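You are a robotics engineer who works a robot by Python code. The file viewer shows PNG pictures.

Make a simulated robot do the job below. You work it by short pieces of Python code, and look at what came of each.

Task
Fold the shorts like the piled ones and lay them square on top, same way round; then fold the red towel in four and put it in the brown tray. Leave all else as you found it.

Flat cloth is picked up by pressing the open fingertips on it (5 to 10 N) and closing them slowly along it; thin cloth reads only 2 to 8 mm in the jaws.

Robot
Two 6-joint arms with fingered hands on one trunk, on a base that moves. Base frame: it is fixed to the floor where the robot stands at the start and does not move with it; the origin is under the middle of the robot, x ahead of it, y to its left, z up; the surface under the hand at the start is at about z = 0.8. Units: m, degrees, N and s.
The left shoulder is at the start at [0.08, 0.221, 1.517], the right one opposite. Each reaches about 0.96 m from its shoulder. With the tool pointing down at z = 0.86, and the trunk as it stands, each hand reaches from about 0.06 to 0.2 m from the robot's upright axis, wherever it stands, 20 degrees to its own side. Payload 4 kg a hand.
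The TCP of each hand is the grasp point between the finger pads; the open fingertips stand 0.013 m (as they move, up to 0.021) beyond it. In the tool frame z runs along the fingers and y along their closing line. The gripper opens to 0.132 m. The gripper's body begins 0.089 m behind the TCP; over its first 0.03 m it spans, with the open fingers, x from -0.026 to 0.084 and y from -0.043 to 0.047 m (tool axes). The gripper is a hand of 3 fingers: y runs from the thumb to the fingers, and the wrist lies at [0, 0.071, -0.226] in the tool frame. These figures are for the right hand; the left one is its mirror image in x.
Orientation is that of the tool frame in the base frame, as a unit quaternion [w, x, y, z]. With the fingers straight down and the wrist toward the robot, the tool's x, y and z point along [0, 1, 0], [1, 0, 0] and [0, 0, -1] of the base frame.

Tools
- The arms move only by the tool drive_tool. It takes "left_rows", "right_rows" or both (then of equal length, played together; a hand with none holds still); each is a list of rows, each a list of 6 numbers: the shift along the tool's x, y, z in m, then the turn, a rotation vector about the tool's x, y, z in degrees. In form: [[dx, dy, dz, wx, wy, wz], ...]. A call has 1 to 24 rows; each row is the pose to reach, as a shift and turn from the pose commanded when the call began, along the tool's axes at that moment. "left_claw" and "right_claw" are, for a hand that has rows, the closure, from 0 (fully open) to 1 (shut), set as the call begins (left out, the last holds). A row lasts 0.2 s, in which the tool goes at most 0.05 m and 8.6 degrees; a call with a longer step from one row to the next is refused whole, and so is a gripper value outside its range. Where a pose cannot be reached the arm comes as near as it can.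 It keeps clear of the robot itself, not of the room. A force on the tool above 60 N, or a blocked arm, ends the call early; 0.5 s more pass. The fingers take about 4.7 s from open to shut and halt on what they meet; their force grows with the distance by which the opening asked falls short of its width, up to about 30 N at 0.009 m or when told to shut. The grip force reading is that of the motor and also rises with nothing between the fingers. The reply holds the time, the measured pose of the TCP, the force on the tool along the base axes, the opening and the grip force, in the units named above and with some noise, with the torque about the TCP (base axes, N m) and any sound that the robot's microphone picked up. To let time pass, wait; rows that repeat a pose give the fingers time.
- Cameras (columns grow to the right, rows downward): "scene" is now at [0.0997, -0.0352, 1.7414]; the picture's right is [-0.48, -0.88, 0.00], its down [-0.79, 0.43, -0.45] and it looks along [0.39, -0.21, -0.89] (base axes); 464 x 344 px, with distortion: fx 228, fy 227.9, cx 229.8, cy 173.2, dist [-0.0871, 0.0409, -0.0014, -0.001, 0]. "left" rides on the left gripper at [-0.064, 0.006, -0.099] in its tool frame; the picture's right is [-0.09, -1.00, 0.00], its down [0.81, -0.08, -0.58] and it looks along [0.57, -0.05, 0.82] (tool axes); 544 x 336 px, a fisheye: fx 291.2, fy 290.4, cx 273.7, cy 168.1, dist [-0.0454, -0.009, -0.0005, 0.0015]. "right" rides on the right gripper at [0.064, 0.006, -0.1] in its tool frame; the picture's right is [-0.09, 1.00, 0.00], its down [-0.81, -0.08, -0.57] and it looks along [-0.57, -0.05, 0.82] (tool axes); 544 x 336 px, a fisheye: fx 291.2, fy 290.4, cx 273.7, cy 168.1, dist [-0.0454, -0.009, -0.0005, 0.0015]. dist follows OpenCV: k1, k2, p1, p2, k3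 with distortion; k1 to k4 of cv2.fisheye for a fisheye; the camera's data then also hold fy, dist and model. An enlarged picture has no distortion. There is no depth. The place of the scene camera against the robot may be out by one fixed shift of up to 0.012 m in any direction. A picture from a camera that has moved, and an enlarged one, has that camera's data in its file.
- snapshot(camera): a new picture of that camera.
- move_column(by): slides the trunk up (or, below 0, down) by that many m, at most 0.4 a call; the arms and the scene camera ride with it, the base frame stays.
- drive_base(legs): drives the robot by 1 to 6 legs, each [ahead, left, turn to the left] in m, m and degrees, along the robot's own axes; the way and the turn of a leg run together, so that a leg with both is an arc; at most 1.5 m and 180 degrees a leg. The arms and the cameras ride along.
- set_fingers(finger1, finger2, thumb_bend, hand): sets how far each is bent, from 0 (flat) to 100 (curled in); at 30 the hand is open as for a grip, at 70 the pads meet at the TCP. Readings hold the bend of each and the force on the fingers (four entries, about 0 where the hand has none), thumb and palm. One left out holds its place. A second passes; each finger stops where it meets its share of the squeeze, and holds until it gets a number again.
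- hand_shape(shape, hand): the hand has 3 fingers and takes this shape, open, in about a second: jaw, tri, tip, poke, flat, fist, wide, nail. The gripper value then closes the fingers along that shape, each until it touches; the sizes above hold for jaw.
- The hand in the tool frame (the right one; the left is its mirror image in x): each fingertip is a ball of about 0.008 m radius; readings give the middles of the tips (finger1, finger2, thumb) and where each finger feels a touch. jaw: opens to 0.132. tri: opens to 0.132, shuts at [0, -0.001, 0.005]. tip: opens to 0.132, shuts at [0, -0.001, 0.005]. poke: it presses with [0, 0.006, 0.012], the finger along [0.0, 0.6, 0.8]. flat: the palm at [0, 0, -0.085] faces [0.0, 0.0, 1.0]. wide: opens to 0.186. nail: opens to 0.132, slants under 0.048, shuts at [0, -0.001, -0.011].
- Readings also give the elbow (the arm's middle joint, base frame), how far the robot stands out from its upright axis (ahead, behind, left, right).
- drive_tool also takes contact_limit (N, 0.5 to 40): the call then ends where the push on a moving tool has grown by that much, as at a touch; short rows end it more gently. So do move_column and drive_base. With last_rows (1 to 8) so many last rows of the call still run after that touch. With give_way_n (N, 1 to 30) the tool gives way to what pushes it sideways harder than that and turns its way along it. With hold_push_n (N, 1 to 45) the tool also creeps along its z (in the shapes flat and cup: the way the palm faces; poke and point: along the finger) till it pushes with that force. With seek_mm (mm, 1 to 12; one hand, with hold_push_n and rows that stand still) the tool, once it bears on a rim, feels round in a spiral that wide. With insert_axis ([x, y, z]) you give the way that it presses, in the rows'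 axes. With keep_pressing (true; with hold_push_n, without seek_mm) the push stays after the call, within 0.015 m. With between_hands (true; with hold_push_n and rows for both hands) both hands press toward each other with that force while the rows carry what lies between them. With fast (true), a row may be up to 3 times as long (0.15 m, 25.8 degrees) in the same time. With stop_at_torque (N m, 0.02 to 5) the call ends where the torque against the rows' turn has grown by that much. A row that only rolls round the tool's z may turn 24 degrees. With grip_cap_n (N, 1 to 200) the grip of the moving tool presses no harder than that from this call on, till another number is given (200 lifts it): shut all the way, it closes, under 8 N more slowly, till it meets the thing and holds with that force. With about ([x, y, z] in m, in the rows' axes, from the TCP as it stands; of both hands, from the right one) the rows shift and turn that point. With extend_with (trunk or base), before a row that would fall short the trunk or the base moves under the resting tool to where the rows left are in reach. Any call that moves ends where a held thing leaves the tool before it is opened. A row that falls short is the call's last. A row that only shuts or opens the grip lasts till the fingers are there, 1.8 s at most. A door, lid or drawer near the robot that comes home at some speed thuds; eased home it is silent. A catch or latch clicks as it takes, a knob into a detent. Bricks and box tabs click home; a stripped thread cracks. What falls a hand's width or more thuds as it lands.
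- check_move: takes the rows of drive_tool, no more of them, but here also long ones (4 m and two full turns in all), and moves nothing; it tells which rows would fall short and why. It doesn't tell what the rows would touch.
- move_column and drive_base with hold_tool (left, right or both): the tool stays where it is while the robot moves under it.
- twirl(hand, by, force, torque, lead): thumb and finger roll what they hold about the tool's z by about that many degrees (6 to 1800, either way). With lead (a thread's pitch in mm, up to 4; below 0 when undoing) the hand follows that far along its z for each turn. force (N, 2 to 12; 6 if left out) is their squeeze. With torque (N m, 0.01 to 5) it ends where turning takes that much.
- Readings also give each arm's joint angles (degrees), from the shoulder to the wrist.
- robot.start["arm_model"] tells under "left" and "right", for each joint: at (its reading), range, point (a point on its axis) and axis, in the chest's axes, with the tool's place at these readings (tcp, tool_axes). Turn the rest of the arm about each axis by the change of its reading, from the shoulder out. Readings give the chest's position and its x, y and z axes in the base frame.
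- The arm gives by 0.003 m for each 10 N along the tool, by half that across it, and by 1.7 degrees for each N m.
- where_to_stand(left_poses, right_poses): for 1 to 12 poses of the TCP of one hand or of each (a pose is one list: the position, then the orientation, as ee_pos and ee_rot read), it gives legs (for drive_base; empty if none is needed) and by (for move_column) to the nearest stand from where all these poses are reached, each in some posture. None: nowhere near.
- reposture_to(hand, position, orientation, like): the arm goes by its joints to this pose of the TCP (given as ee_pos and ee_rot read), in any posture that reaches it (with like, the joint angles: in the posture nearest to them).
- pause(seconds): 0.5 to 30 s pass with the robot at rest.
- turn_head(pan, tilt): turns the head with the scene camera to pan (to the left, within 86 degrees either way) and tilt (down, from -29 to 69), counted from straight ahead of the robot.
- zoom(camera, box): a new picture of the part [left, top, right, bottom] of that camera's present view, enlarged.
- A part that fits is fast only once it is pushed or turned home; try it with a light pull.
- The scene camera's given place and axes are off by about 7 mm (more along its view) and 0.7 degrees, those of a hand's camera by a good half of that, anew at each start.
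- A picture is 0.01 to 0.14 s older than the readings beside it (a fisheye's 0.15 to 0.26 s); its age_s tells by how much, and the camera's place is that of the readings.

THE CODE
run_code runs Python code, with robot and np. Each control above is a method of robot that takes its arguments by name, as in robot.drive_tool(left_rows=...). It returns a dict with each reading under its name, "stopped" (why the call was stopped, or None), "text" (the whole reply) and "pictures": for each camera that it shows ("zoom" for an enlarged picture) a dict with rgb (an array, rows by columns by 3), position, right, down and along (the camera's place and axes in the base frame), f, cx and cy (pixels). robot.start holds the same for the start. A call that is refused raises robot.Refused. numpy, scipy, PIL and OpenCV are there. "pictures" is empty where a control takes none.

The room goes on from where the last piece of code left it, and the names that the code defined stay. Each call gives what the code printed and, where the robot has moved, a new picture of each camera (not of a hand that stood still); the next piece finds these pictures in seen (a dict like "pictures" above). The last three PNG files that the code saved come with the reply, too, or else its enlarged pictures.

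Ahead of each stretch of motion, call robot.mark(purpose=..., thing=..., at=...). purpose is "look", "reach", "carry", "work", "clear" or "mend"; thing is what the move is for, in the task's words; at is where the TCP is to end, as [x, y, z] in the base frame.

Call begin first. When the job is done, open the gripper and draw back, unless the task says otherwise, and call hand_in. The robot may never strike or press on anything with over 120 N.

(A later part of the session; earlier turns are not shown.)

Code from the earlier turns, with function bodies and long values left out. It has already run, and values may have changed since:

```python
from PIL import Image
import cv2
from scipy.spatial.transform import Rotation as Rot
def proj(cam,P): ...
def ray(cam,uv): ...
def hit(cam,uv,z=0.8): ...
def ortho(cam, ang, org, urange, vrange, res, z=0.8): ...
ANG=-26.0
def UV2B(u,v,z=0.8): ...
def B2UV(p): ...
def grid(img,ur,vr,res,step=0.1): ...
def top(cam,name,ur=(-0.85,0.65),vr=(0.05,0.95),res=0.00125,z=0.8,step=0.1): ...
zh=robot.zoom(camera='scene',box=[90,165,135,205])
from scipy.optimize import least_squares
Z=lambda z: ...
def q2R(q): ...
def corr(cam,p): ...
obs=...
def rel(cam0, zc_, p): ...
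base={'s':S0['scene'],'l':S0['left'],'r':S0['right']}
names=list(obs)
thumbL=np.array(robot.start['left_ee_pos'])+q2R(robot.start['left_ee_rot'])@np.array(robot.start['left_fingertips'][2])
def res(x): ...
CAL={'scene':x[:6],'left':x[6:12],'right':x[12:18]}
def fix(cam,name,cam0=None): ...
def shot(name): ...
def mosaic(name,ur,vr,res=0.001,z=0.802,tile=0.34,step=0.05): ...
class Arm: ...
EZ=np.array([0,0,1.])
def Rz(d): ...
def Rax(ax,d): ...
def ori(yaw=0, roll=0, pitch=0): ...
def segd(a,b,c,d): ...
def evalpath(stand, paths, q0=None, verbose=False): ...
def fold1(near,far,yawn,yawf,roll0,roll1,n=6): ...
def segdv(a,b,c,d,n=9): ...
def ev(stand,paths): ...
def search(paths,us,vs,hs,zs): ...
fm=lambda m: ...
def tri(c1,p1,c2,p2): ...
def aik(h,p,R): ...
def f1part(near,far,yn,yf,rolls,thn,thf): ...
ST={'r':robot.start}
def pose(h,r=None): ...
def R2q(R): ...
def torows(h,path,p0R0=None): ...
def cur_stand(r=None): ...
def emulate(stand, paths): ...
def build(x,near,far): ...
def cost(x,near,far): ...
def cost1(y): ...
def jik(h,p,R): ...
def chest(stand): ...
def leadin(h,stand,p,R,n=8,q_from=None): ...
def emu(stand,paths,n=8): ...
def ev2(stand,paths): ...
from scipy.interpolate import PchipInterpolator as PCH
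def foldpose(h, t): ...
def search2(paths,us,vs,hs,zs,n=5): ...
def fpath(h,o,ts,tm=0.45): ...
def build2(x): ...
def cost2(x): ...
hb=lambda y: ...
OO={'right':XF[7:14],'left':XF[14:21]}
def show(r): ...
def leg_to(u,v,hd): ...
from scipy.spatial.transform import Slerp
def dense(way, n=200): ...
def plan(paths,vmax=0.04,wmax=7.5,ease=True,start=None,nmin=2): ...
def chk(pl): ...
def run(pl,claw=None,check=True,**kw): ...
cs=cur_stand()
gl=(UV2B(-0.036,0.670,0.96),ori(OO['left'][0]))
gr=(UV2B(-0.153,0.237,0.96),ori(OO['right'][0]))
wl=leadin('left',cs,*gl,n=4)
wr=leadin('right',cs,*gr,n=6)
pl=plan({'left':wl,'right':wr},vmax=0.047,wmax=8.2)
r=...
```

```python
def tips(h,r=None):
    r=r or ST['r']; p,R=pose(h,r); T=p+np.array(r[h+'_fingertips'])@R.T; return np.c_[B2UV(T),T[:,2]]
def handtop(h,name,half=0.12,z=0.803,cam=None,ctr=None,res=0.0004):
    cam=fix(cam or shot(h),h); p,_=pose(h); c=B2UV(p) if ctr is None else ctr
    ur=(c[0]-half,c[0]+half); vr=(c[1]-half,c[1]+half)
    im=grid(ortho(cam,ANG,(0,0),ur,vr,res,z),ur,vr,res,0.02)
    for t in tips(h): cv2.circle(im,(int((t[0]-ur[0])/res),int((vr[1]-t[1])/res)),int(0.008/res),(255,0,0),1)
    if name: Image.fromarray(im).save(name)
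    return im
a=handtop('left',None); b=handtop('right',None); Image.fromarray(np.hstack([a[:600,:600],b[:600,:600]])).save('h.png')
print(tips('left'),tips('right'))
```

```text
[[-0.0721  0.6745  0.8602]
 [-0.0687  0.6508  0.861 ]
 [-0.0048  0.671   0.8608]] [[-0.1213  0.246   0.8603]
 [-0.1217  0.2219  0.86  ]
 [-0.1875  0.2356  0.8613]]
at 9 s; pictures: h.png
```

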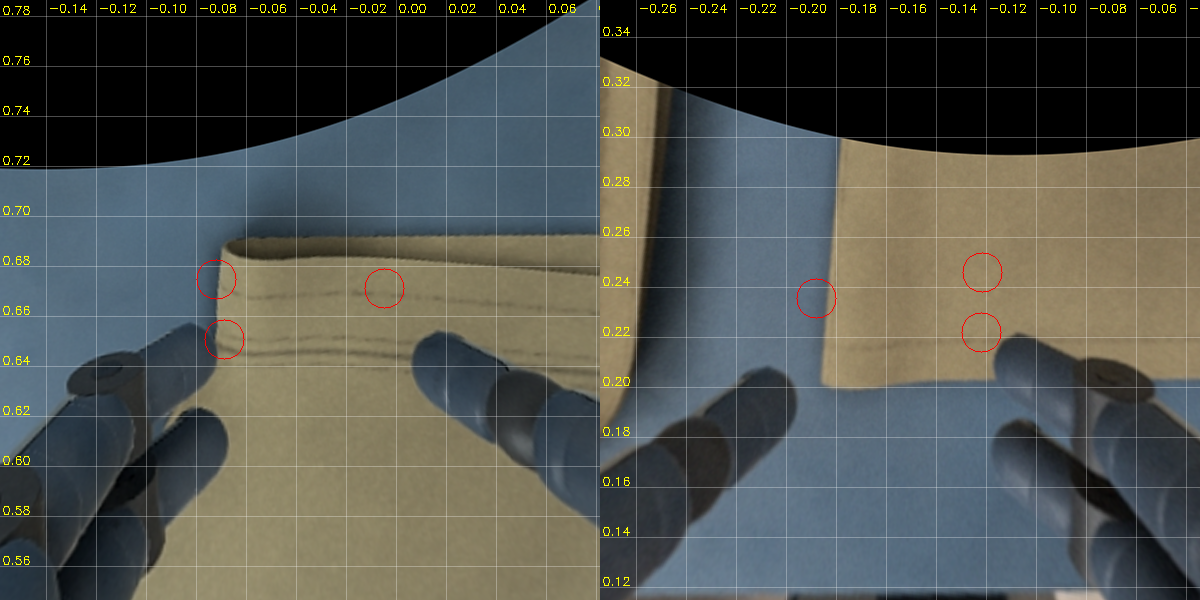

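```python
robot.mark(purpose='reach',thing='shorts',at=list(UV2B(-0.148,0.235,0.815)))
pl=plan({'left':[(UV2B(-0.036,0.670,0.821),ori(OO['left'][0]-2))],'right':[(UV2B(-0.148,0.235,0.821),ori(OO['right'][0]))]},vmax=0.02)
r=run(pl)
Z6=[0.]*6
r=show(robot.drive_tool(left_rows=[Z6]*4,right_rows=[Z6]*4,hold_push_n=7))
print(r['left_finger forces'],r['right_finger forces']); print(tips('left'),tips('right'))
```

```text
t 10.6 stopped None stand [ -0.097  -0.042 -21.4     1.419]
  left uvz [-0.0356  0.6699  0.821 ] F [0.1, 0.3, 0.8] w 0.0499 grip 0.1 q [  5.  34.   0.  49.  39. -70. 103.]
  right uvz [-0.1483  0.2347  0.8208] F [0.2, -0.1, 0.4] w 0.0495 grip 0.0 q [-59.  -4.   0. 101.  31. -72. 126.]
t 11.7 stopped None stand [ -0.097  -0.042 -21.4     1.42 ]
  left uvz [-0.036   0.6705  0.8154] F [-0.2, -0.2, 5.6] w 0.0499 grip 0.1 q [  5.  34.   0.  47.  40. -69. 102.]
  right uvz [-0.1482  0.2347  0.8157] F [-1.9, 0.0, 8.7] w 0.0502 grip 0.1 q [-59.  -4.   0. 100.  31. -71. 126.]
[0.1, 0.0, 0.1, 0.0, 0.0, 0.0] [0.1, 0.1, 0.0, 0.0, 0.0, 0.1]
[[-0.0701  0.6796  0.8102]
 [-0.0674  0.6564  0.8108]
 [-0.0022  0.6741  0.8107]] [[-0.1151  0.2454  0.8112]
 [-0.1158  0.2213  0.8107]
 [-0.1815  0.2356  0.8121]]
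at 12 s; pictures: scene, right, left
```

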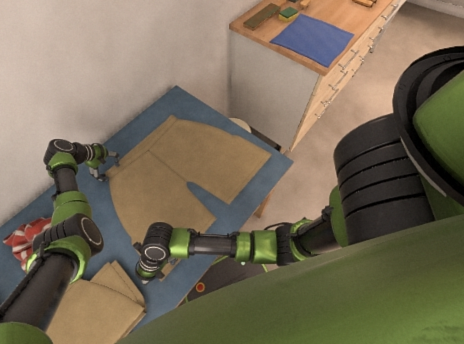

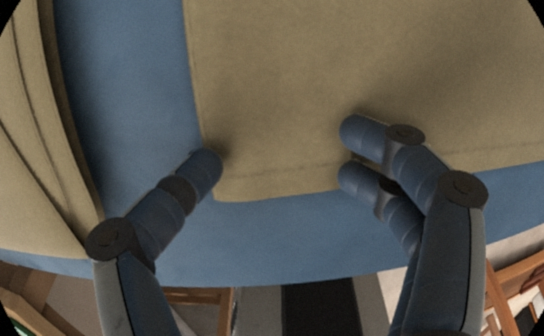

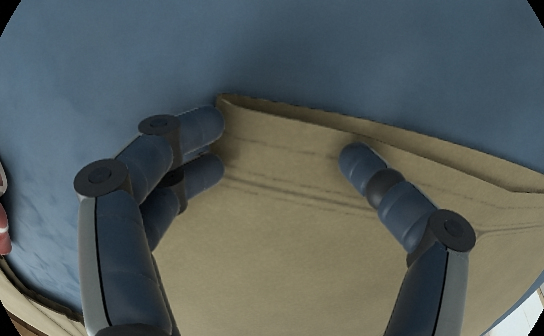

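```python
robot.mark(purpose='work',thing='shorts',at=list(UV2B(-0.126,0.235,0.815)))
ss=np.r_[np.linspace(0,1,9)[1:],1,1,1]
r=show(robot.drive_tool(left_rows=[[0,-0.022*s,0,0,0,0] for s in ss],right_rows=[[0,0.022*s,0,0,0,0] for s in ss],left_claw=1.0,right_claw=1.0,hold_push_n=7))
print(r['left_finger forces'],r['right_finger forces']); print(tips('left'),tips('right'))
```

```text
t 14.6 stopped None stand [ -0.097  -0.042 -21.4     1.419]
  left uvz [-0.0142  0.6722  0.8161] F [-2.1, 3.1, 7.7] w 0.0031 grip 20.8 q [  3.  37.   0.  43.  40. -67. 102.]
  right uvz [-0.1264  0.2347  0.816 ] F [1.7, -2.7, 5.0] w 0.0011 grip 29.8 q [-56.  -6.   0. 102.  32. -72. 123.]
[0.0, 0.0, 0.1, 0.0, 0.1, 0.1] [0.0, 0.0, 0.1, 0.0, 0.1, 0.0]
[[-0.0222  0.6843  0.8099]
 [-0.0258  0.6596  0.8099]
 [-0.0025  0.6744  0.8119]] [[-0.1181  0.246   0.8107]
 [-0.1174  0.2226  0.8112]
 [-0.1333  0.235   0.8117]]
at 15 s; pictures: scene, right, left
```

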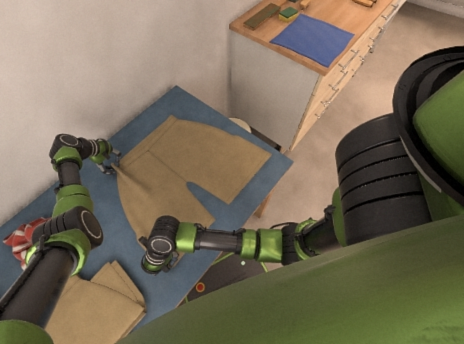

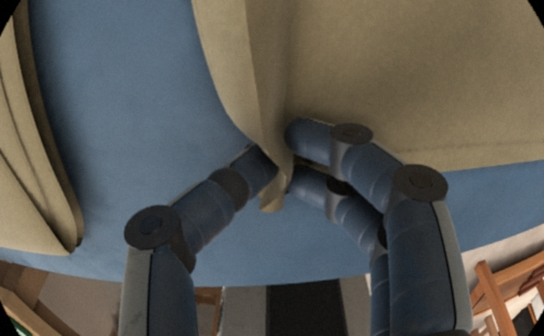

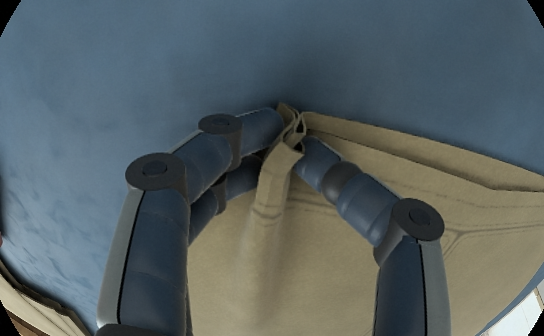

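```python
GEO={'right':[-0.126,0.385,0.235,0.205],'left':[-0.014,0.275,0.672,0.112]}
OO['left'][0]-=2
pa={h:fpath(h,OO[h],[0.05,0.15,0.3,0.45]) for h in OO}
pl=plan(pa,vmax=0.025,wmax=5); print(len(pl['left']))
robot.mark(purpose='work',thing='shorts',at=list(pa['right'][-1][0]))
r=run(pl)
```

```text
14
t 18.1 stopped None stand [ -0.097  -0.042 -21.4     1.419]
  left uvz [0.117  0.6705 0.9275] F [-1.5, 1.6, -0.5] w 0.0055 grip 30.2 q [ -4.  48.   0.  39.  48. -71. 112.]
  right uvz [0.1056 0.2342 1.0181] F [0.8, -0.1, -0.6] w 0.0018 grip 30.0 q [  11.  -16.    0.  132.   82. -107.  114.]
at 18 s; pictures: scene, right, left
```

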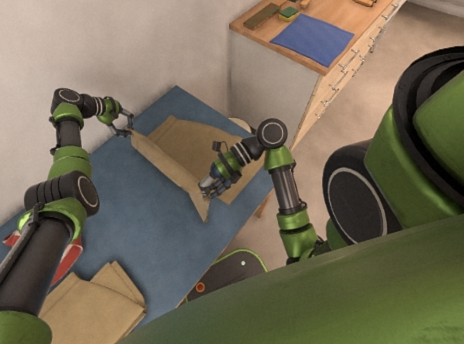

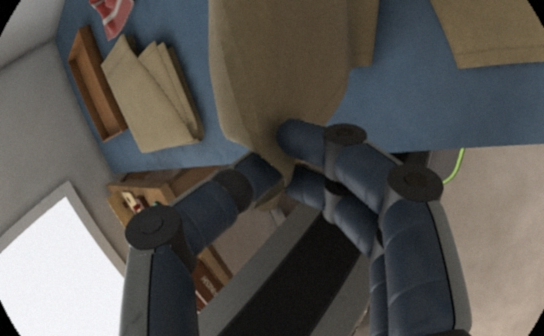

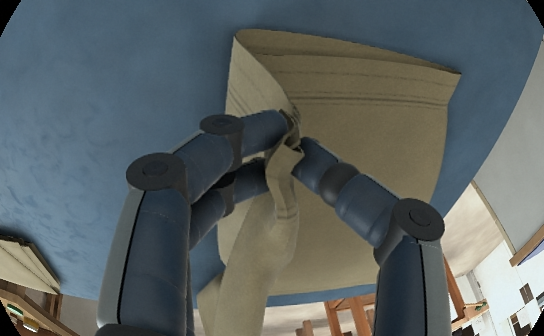

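```python
now={h:[pose(h)] for h in OO}; pb={h:fpath(h,OO[h],[.6,.8,1]) for h in OO}
cs=np.array(cur_stand()); Bst=np.array([0.085,-0.05,-33,cs[3]])
for t in np.linspace(0,1,5): print(fm(ev2(cs+(Bst-cs)*t,now)[1]))
print(fm(ev2(Bst,pb)[1]))
lg=leg_to(*Bst[:3]); print(lg)
robot.mark(purpose='work',thing='shorts',at=list(pose('right')[0]))
r=show(robot.drive_base(legs=[lg],hold_tool='both'))
```

```text
{'reach': 0.01, 'q6': 7.28, 'yaw': 95.13, 'q7': 57.98, 'q5': 82.56, 'sing': 69.1, 'arms': 0.35, 'body': 0.21, 'q4': 16.65, 'q2': 51.21, 'elbz': 1.05}
{'reach': 0.03, 'q6': 16.23, 'yaw': 104.69, 'q7': 56.56, 'q5': 86.62, 'sing': 77.28, 'arms': 0.3, 'body': 0.22, 'q4': 15.46, 'q2': 49.74, 'elbz': 1.05}
{'reach': 0.05, 'q6': 25.21, 'yaw': 92.71, 'q7': 54.21, 'q5': 90.92, 'sing': 83.52, 'arms': 0.27, 'body': 0.24, 'q4': 15.38, 'q2': 49.65, 'elbz': 1.05}
{'reach': 0.07, 'q6': 25.96, 'yaw': 79.92, 'q7': 51.04, 'q5': 95.48, 'sing': 81.46, 'arms': 0.23, 'body': 0.24, 'q4': 16.38, 'q2': 50.89, 'elbz': 1.05}
{'reach': 0.08, 'q6': 20.84, 'yaw': 68.04, 'q7': 47.36, 'q5': 100.21, 'sing': 74.24, 'arms': 0.21, 'body': 0.23, 'q4': 18.38, 'q2': 53.27, 'elbz': 1.04}
{'reach': 0.04, 'q6': 12.59, 'yaw': 82.33, 'q7': 35.71, 'q5': 88.99, 'sing': 46.73, 'arms': 0.22, 'body': 0.23, 'q4': 16.94, 'q2': 49.66, 'elbz': 1.04}
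[0.07603468055725837, -0.16621962471513874, -11.600000000000001]
t 22.6 stopped None stand [  0.083  -0.053 -32.9     1.419]
  left uvz [0.1088 0.6729 0.9275] F [-1.6, 1.3, -0.3] w 0.0055 grip 29.4 q [ 26.  29.   0.  72.  50. -95. 110.]
  right uvz [0.0986 0.2372 1.0185] F [-0.3, -0.5, 0.1] w 0.002 grip 30.7 q [-40. -13.   0. 129.  63. -73. 125.]
at 23 s; pictures: scene, right, left
```

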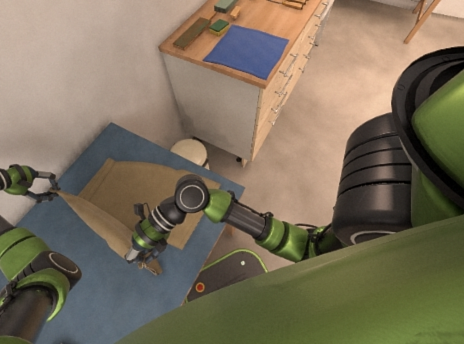

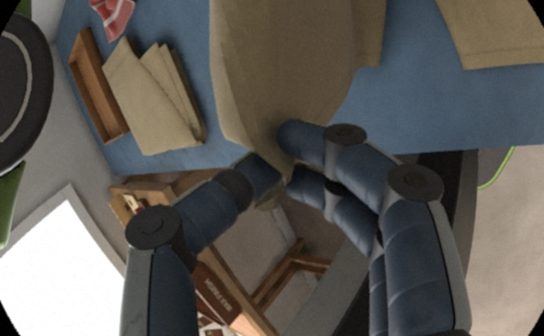

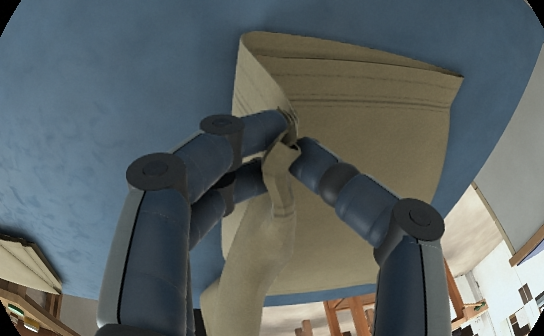

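```python
pb={h:fpath(h,OO[h],[.6,.75,.93]) for h in OO}
pl=plan(pb,vmax=0.025,wmax=5); print(len(pl['left']))
robot.mark(purpose='work',thing='shorts',at=list(pb['right'][-1][0]))
r=run(pl)
M=mosaic('m.png',(-0.1,0.55),(0.1,0.8),0.001)
```

```text
14
t 25.9 stopped None stand [  0.083  -0.053 -32.9     1.419]
  left uvz [0.2557 0.6712 0.8521] F [-1.1, -3.1, -0.3] w 0.0055 grip 30.2 q [ -5.  25.   0.  65.  -3. -56. 130.]
  right uvz [0.3499 0.2348 0.8706] F [3.2, 0.5, 0.0] w 0.002 grip 30.2 q [   7.  -14.    0.  104.   74. -101.   70.]
at 26 s; pictures: scene, right, left, m.png
```

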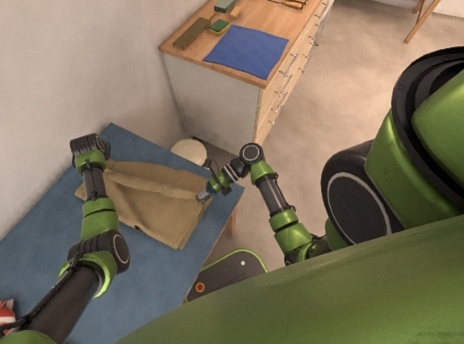

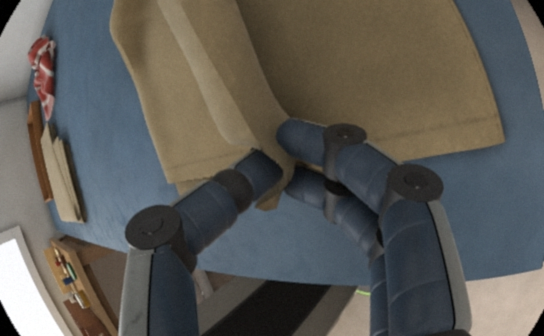

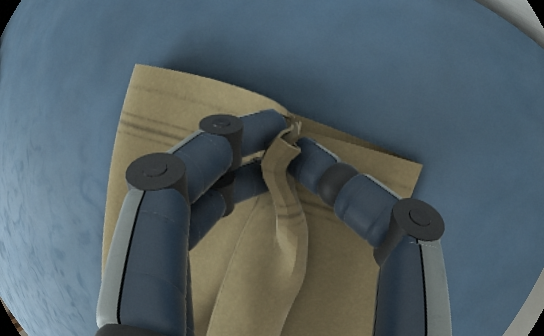

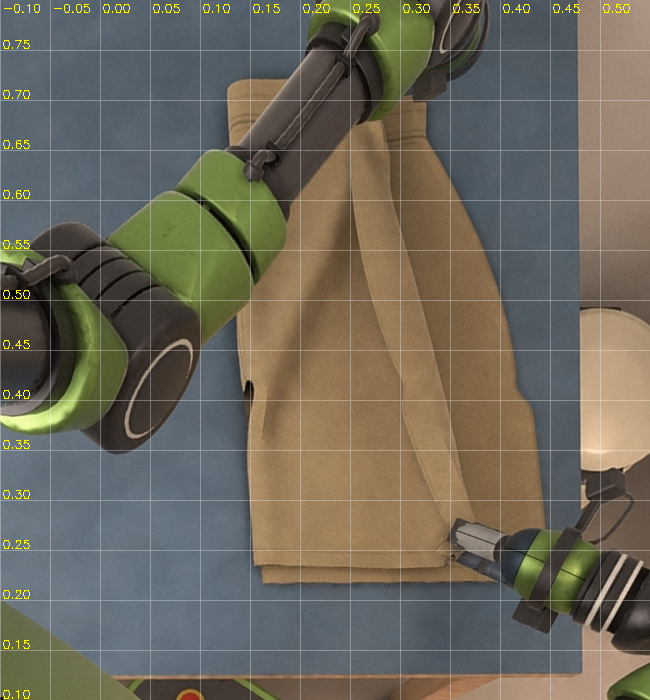

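```python
a=handtop('left',None,half=0.16,res=0.0005,z=0.805); b=handtop('right',None,half=0.16,res=0.0005,z=0.805,ctr=(0.3,0.27)); Image.fromarray(np.hstack([a[:640,:640],b[:640,:640]])).save('h.png')
zz=robot.zoom(camera='scene',box=[65,150,215,260]); Image.fromarray(Z(zz)['rgb']).resize((928,696)).save('z.png')
```

```text
at 26 s; pictures: h.png, z.png
```

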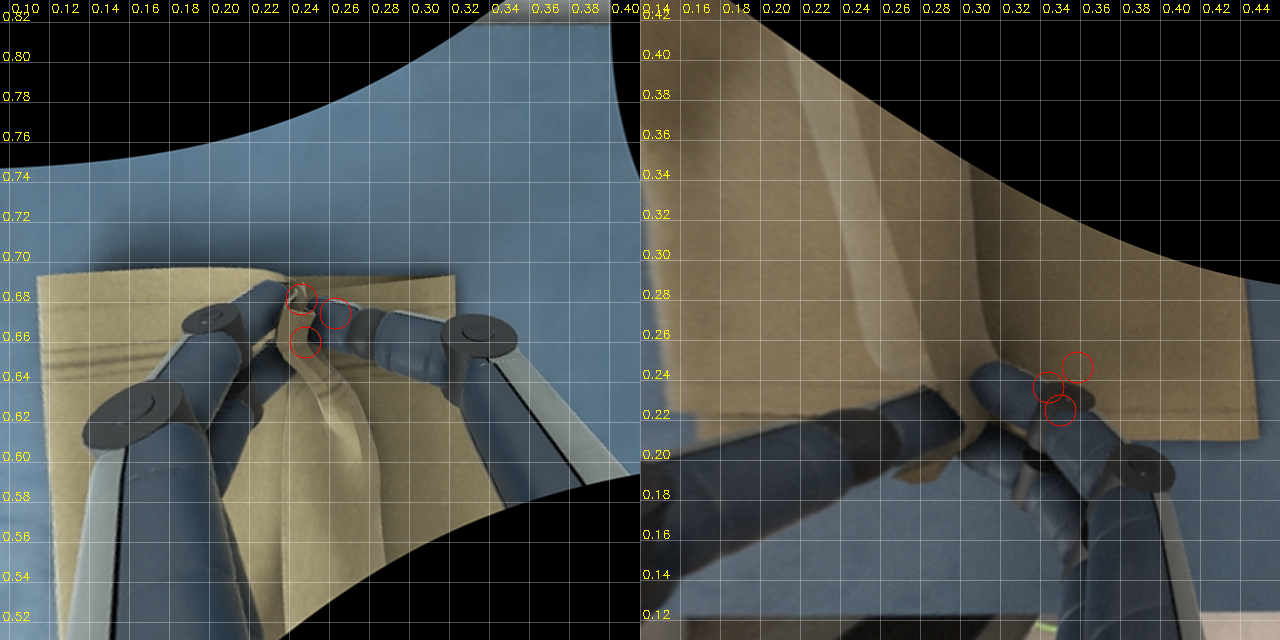

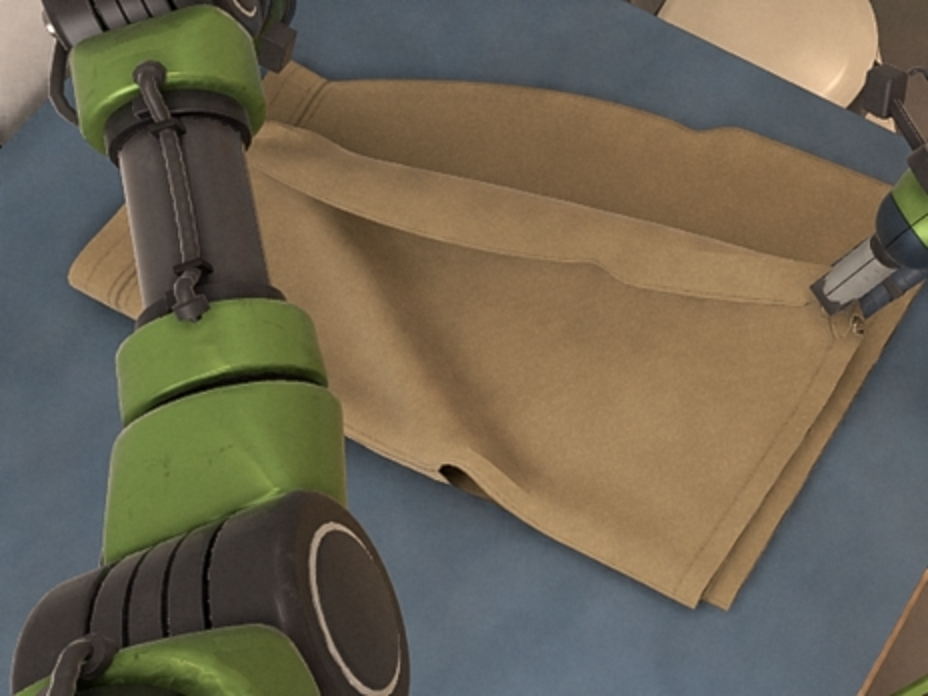

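```python
el=(UV2B(0.272,0.665,0.832),fpath('left',OO['left'],[1])[0][1]); er=(UV2B(0.389,0.227,0.832),fpath('right',OO['right'],[1])[0][1])
robot.mark(purpose='work',thing='shorts',at=list(er[0]))
r=run(plan({'left':[el],'right':[er]},vmax=0.015))
robot.mark(purpose='clear',thing='shorts',at=list(UV2B(0.43,0.22,0.92)))
r=show(robot.drive_tool(left_rows=[Z6]*4,right_rows=[Z6]*4,left_claw=0.62,right_claw=0.62))
up={'left':[(UV2B(0.285,0.655,0.862),el[1]),(UV2B(0.30,0.63,0.92),el[1])],'right':[(UV2B(0.405,0.222,0.862),er[1]),(UV2B(0.43,0.22,0.92),er[1])]}
r=run(plan(up,vmax=0.025))
M=mosaic('m.png',(-0.1,0.55),(0.1,0.8),0.001)
```

```text
t 27.6 stopped None stand [  0.083  -0.053 -32.9     1.419]
  left uvz [0.2729 0.6645 0.8315] F [-2.7, -3.7, -0.3] w 0.0055 grip 29.7 q [ -9.  26.   0.  58. -12. -49. 136.]
  right uvz [0.3889 0.2281 0.8328] F [5.7, 0.4, -0.3] w 0.002 grip 30.4 q [  14.  -10.    0.   95.   72. -105.   60.]
t 30.1 stopped None stand [  0.083  -0.053 -32.9     1.419]
  left uvz [0.2724 0.6647 0.8316] F [2.1, -5.0, -0.8] w 0.0508 grip 0.1 q [ -9.  26.   0.  58. -12. -49. 136.]
  right uvz [0.3885 0.2282 0.8345] F [1.9, 1.9, 5.1] w 0.0506 grip 0.0 q [  14.  -10.    0.   95.   72. -105.   60.]
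t 32.4 stopped None stand [  0.083  -0.053 -32.9     1.419]
  left uvz [0.3    0.6313 0.9203] F [2.1, -4.9, -1.1] w 0.0508 grip 0.1 q [-14.  25.   0.  76. -13. -66. 137.]
  right uvz [0.4303 0.2192 0.918 ] F [0.2, 0.4, -0.4] w 0.0515 grip 0.0 q [  20.   -8.    0.  107.   77. -114.   73.]
at 32 s; pictures: scene, right, left, m.png
```

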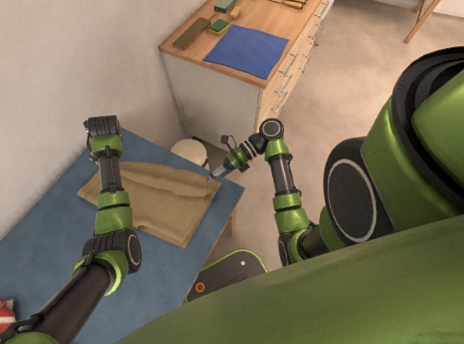

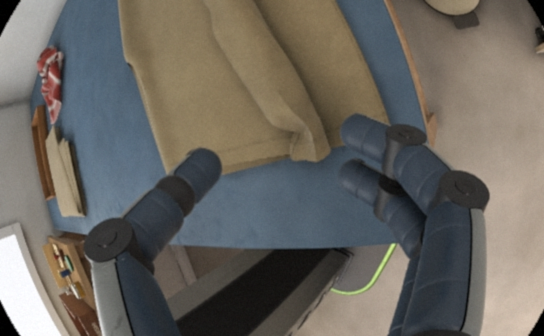

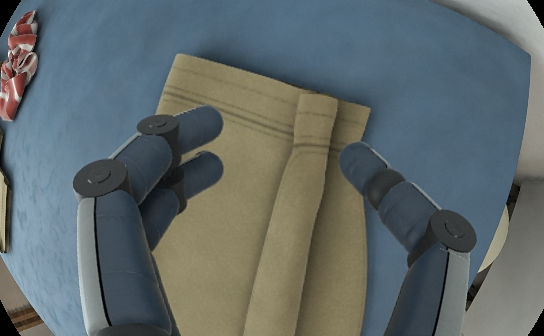

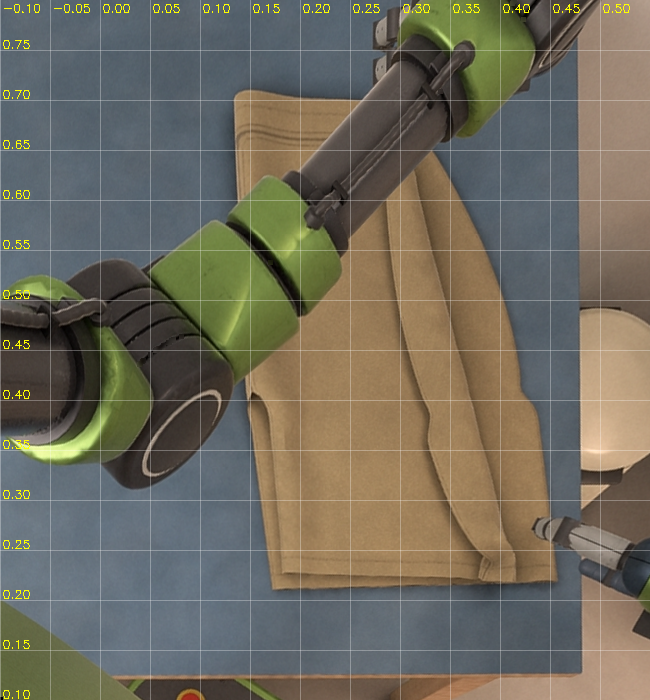

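```python
zz=robot.zoom(camera='scene',box=[110,155,230,245]); Image.fromarray(Z(zz)['rgb']).resize((928,696),Image.BICUBIC).save('z.png')
z2=robot.zoom(camera='right',box=[220,40,400,200]); z3_=robot.zoom(camera='left',box=[240,50,400,210])
Image.fromarray(np.hstack([Z(z2)['rgb'],Z(z3_)['rgb']])).save('z2.png')
a=handtop('left',None,half=0.16,res=0.0005,z=0.808,ctr=(0.28,0.58)); b=handtop('right',None,half=0.16,res=0.0005,z=0.808,ctr=(0.32,0.32)); Image.fromarray(np.hstack([a[:640,:640],b[:640,:640]])).save('h.png')
```

```text
at 32 s; pictures: z.png, z2.png, h.png
```

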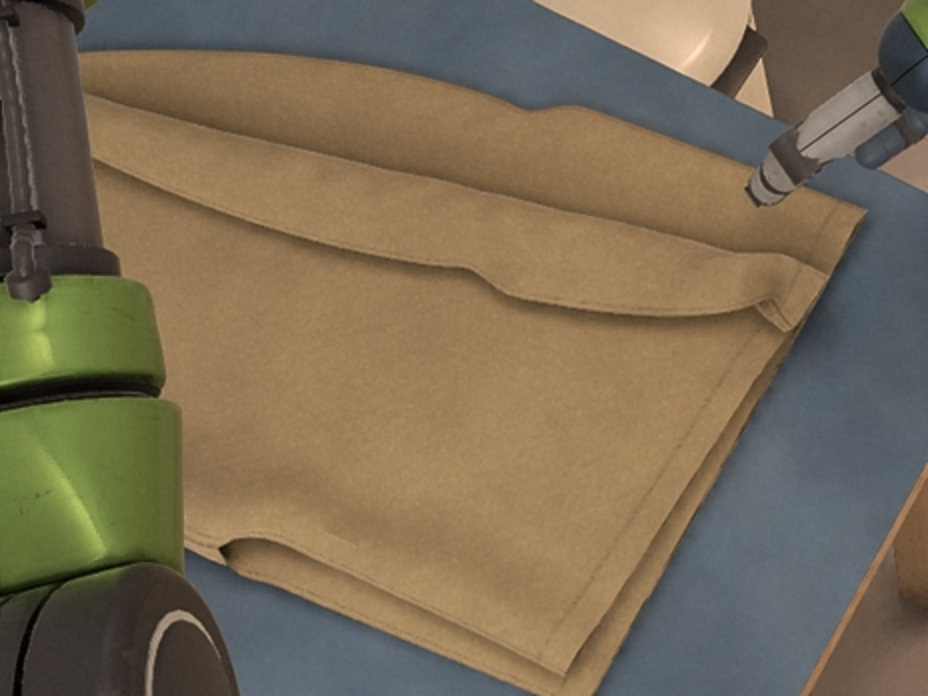

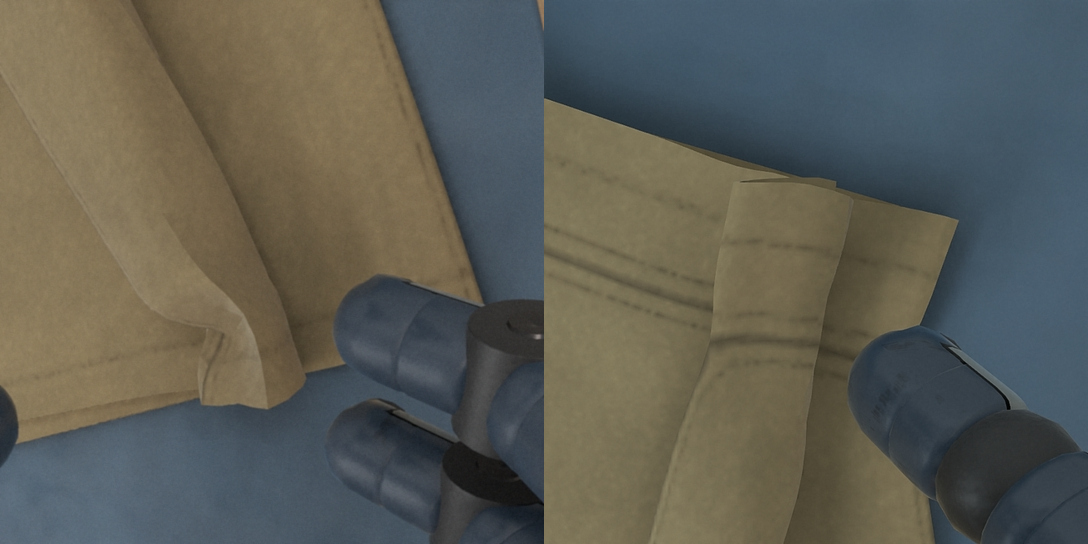

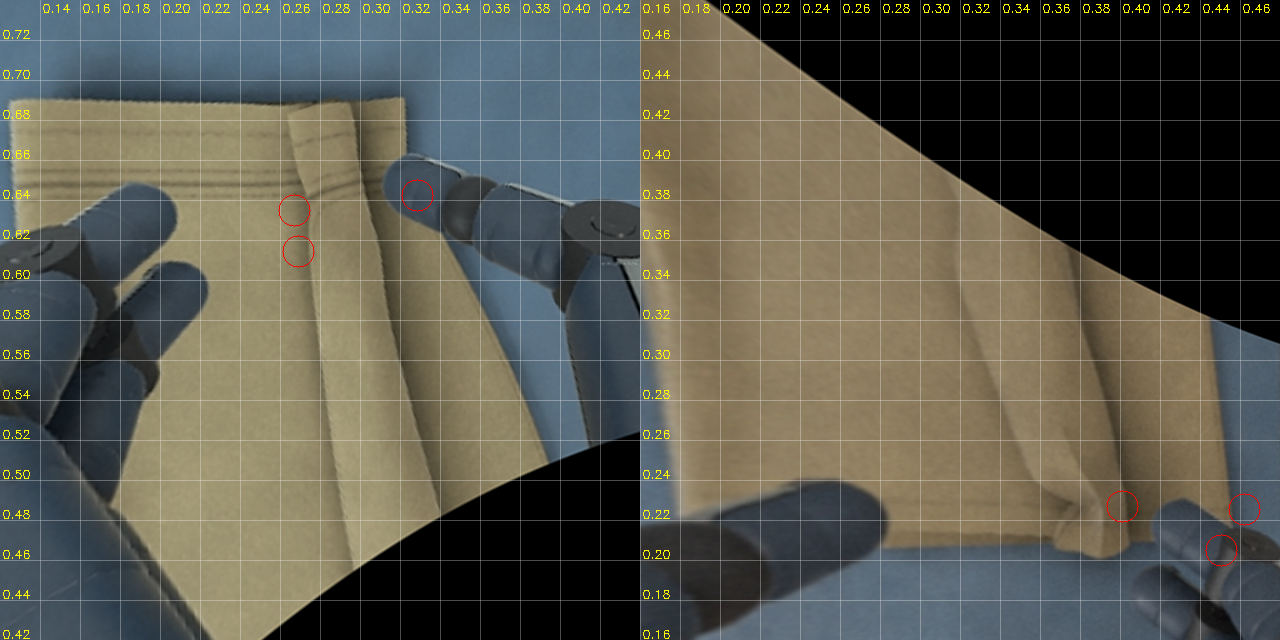

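```python
c_s=shot('scene'); c_r=shot('right'); c_l=shot('left')
zr=Z(robot.zoom(camera='right',box=[100,0,420,200])); zl_=Z(robot.zoom(camera='left',box=[130,30,430,336]))
zs1=Z(robot.zoom(camera='scene',box=[150,165,230,255])); zs2=Z(robot.zoom(camera='scene',box=[70,150,160,215]))
Image.fromarray(np.hstack([zr['rgb'],zl_['rgb']])).save('z2.png')
Image.fromarray(np.hstack([zs1['rgb'],zs2['rgb']])).resize((1392,522),Image.BICUBIC).save('z.png')
```

```text
at 32 s; pictures: z2.png, z.png
```

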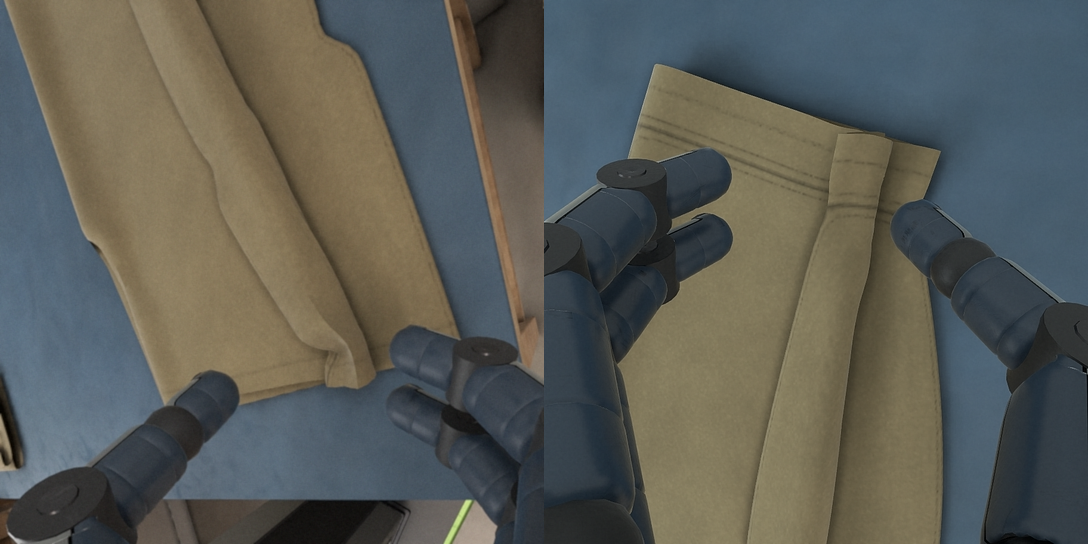

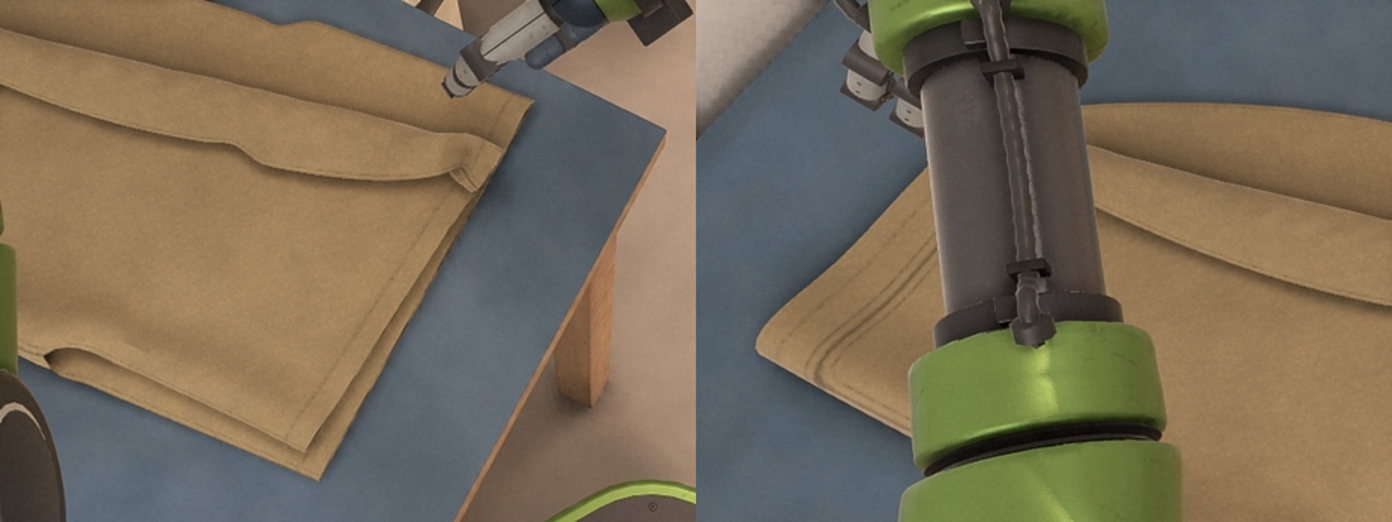

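```python
OBS=[([(c,base[c],zc_,px) for c,zc_,px in obs[n][0]],obs[n][1],n) for n in names]
s1=lambda x,y:('s',c_s,zs1,(x/1.5,y/1.5)); rr=lambda x,y:('r',c_r,zr,(x,y))
OBS+=[([s1(270,25),rr(326,37)],0.003,'lowNotchA'),([s1(303,21),rr(355,51)],0.003,'lowNotchB'),
      ([s1(237,146),rr(210,164)],None,'flapNotchA'),([s1(266,166),rr(222,211)],None,'flapNotchB'),
      ([s1(473,192),rr(327,386)],None,'flapHemCorner'),([s1(46,356),rr(97,248)],None,'crotch2'),([s1(450,172),rr(329,351)],None,'tuck')]
p_,R_=pose('right'); thR=p_+R_@np.array(ST['r']['right_fingertips'][2])
KNOWN=[(base['s'],Z(zh),thumbL,(254,208)),(c_s,zs1,thR,(457/1.5,85/1.5))]
def BA():
    def res(x):
        P={'s':x[0:6],'l':x[6:12],'r':x[12:18]}; zt=x[18]; X=x[19:].reshape(-1,3); r=[]
        for i,(ob,hz,n) in enumerate(OBS):
            for c,c0,zc_,px in ob:
                cam=rel(c0,zc_,P[c]); r+=list((proj(cam,X[i])-px)/cam['f']/(0.0015 if c=='s' else 0.005))
            if hz is not None: r.append((X[i,2]-zt-hz)/0.0015)
        for c0,zc_,X0,px in KNOWN:
            cam=rel(c0,zc_,P['s']); r+=list((proj(cam,X0)-px)/cam['f']/0.003)
        r+=list(P['s'][:3]/0.009)+list(P['s'][3:]/np.radians(0.6))
        for c in 'lr': r+=list(P[c][:3]/0.003)+list(P[c][3:]/np.radians(0.35))
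        r.append((zt-0.7997)/0.001)
        return np.array(r)
    x0=np.r_[CAL['scene'],CAL['left'],CAL['right'],0.8,np.concatenate([hit(o[0][0][2],[o[0][0][3]])[0] for o in OBS])]
    sol=least_squares(res,x0); x=sol.x
    print(sol.cost,x[:6],x[6:12],x[12:18],x[18])
    for o,X in zip(OBS,x[19:].reshape(-1,3)): print(o[2],B2UV(X),round(X[2],4))
    return {'scene':x[:6],'left':x[6:12],'right':x[12:18]}
CAL=BA()
```

```text
34.4664284907005 [ 0.0016  0.0018  0.0101 -0.0251 -0.0116  0.0035] [-0.0026 -0.0014 -0.0021  0.0015 -0.0016 -0.0067] [-0.0076 -0.0004 -0.0012  0.0064 -0.0038 -0.0052] 0.7996481152291331
hemL [-0.1806  0.2054] 0.8032
notch [-0.1684  0.3757] 0.8023
pWR [-0.3557  0.4532] 0.8205
pWL [-0.5509  0.4529] 0.8201
pH1 [-0.2554  0.3856] 0.8184
pH2 [-0.2359  0.3729] 0.8145
pNR [-0.2657  0.1851] 0.8226
tow [-0.4908  0.4938] 0.7983
crotch [0.1369 0.3938] 0.8038
junc [0.1356 0.6243] 0.8032
wbL [-0.0643  0.6464] 0.8074
tab [0.4828 0.8174] 0.7995
lowNotchA [0.415  0.4073] 0.8022
lowNotchB [0.4293 0.3891] 0.8024
flapNotchA [0.3257 0.3722] 0.8245
flapNotchB [0.3225 0.3449] 0.8217
flapHemCorner [0.3716 0.2121] 0.8245
crotch2 [0.1515 0.3928] 0.8176
tuck [0.3773 0.2334] 0.821
at 32 s; pictures: none, as the robot has not moved
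```

```python
def tipoff(h,which,w):
    y=w/2+0.008
    return np.array([0,y if which=='f' else -y,0.0045])
def attip(h,which,w,u,v,z,R): return (UV2B(u,v,z)-R@tipoff(h,which,w),R)
W=0.079
RL=ori(95,-18,0); RR_=ori(-92,-20,0)
zt=0.8175
app={'left':[attip('left','f',W,0.262,0.55,0.875,ori(100,0,10)),attip('left','f',W,0.268,0.515,zt+0.004,RL)],
     'right':[attip('right','t',W,0.32,0.30,0.88,ori(-96,0,10)),attip('right','t',W,0.298,0.33,zt+0.004,RR_)]}
sw={'left':[attip('left','f',W,0.285,0.515,zt,RL),attip('left','f',W,0.33,0.517,zt,RL),attip('left','f',W,0.378,0.52,zt,RL)],
    'right':[attip('right','t',W,0.315,0.33,zt,RR_),attip('right','t',W,0.37,0.327,zt,RR_),attip('right','t',W,0.425,0.32,zt,RR_)]}
allp={h:app[h]+sw[h] for h in app}
print(fm(ev2(cur_stand(),allp)[1])); print(chk(plan(allp)))
robot.mark(purpose='mend',thing='shorts',at=list(app['right'][-1][0]))
r=run(plan(app,vmax=0.03,wmax=6),claw={'left':0.4,'right':0.4})
print(tips('left'),tips('right'))
```

```text
{'reach': 0.06, 'q6': 11.27, 'yaw': 76.93, 'q7': 39.65, 'q5': 112.74, 'sing': 50.43, 'arms': 0.19, 'body': 0.25, 'q4': 41.42, 'q2': 66.42, 'elbz': 1.04}
every row is in reach
t 36.0 stopped None stand [  0.083  -0.053 -32.9     1.419]
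  left uvz [0.3113 0.5197 0.8387] F [-0.7, 1.5, 0.1] w 0.0781 grip 0.0 q [  1.   9.   0.  83.  51. -62. 115.]
  right uvz [0.3411 0.3285 0.842 ] F [0.7, 0.4, 0.4] w 0.0781 grip 0.1 q [ -30.    7.    0.   94.   21. -100.   93.]
[[0.268  0.5283 0.8192]
 [0.2688 0.5036 0.8199]
 [0.3589 0.524  0.8495]] [[0.3878 0.3385 0.8531]
 [0.3868 0.3149 0.853 ]
 [0.2959 0.3303 0.8222]]
at 36 s; pictures: scene, right, left
```

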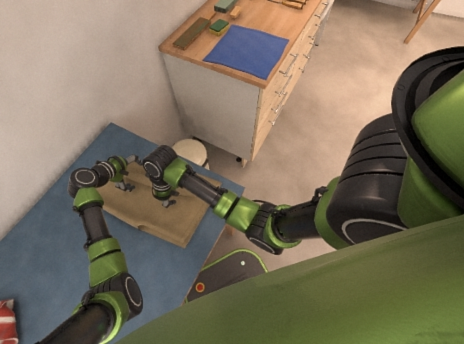

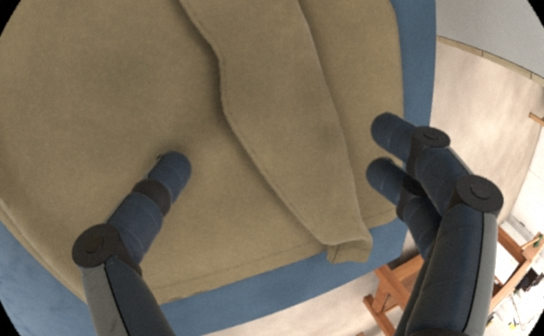

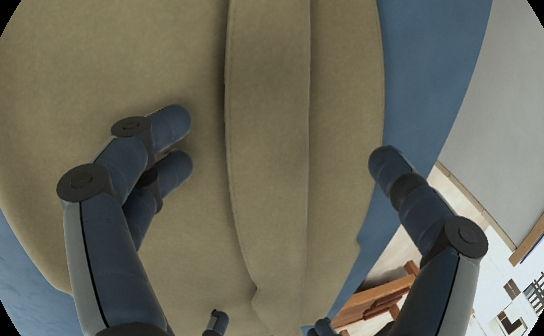

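```python
sw['left']=[(p+EZ*0.0015,R) for p,R in sw['left']]
sw['right']=[(p-EZ*0.001,R) for p,R in sw['right']]
robot.mark(purpose='mend',thing='shorts',at=list(sw['right'][-1][0]))
r=run(plan(sw,vmax=0.012))
print(tips('left'),tips('right'))
zz=robot.zoom(camera='scene',box=[70,140,230,260]); Image.fromarray(Z(zz)['rgb']).resize((928,696),Image.BICUBIC).save('z.png')
```

```text
t 39.0 stopped None stand [  0.083  -0.053 -32.9     1.419]
  left uvz [0.4212 0.5235 0.8391] F [-0.2, 1.7, -0.3] w 0.0781 grip 0.1 q [ -9.  21.   0.  67.  50. -51. 118.]
  right uvz [0.4685 0.3186 0.8376] F [0.7, 1.2, -0.1] w 0.0785 grip 0.1 q [ -14.    9.    0.   90.   20. -104.   76.]
[[0.3782 0.5321 0.819 ]
 [0.3789 0.5074 0.8199]
 [0.4687 0.528  0.8505]] [[0.515  0.3291 0.8491]
 [0.5143 0.3055 0.8489]
 [0.4234 0.3201 0.8175]]
at 39 s; pictures: scene, right, left, z.png
```

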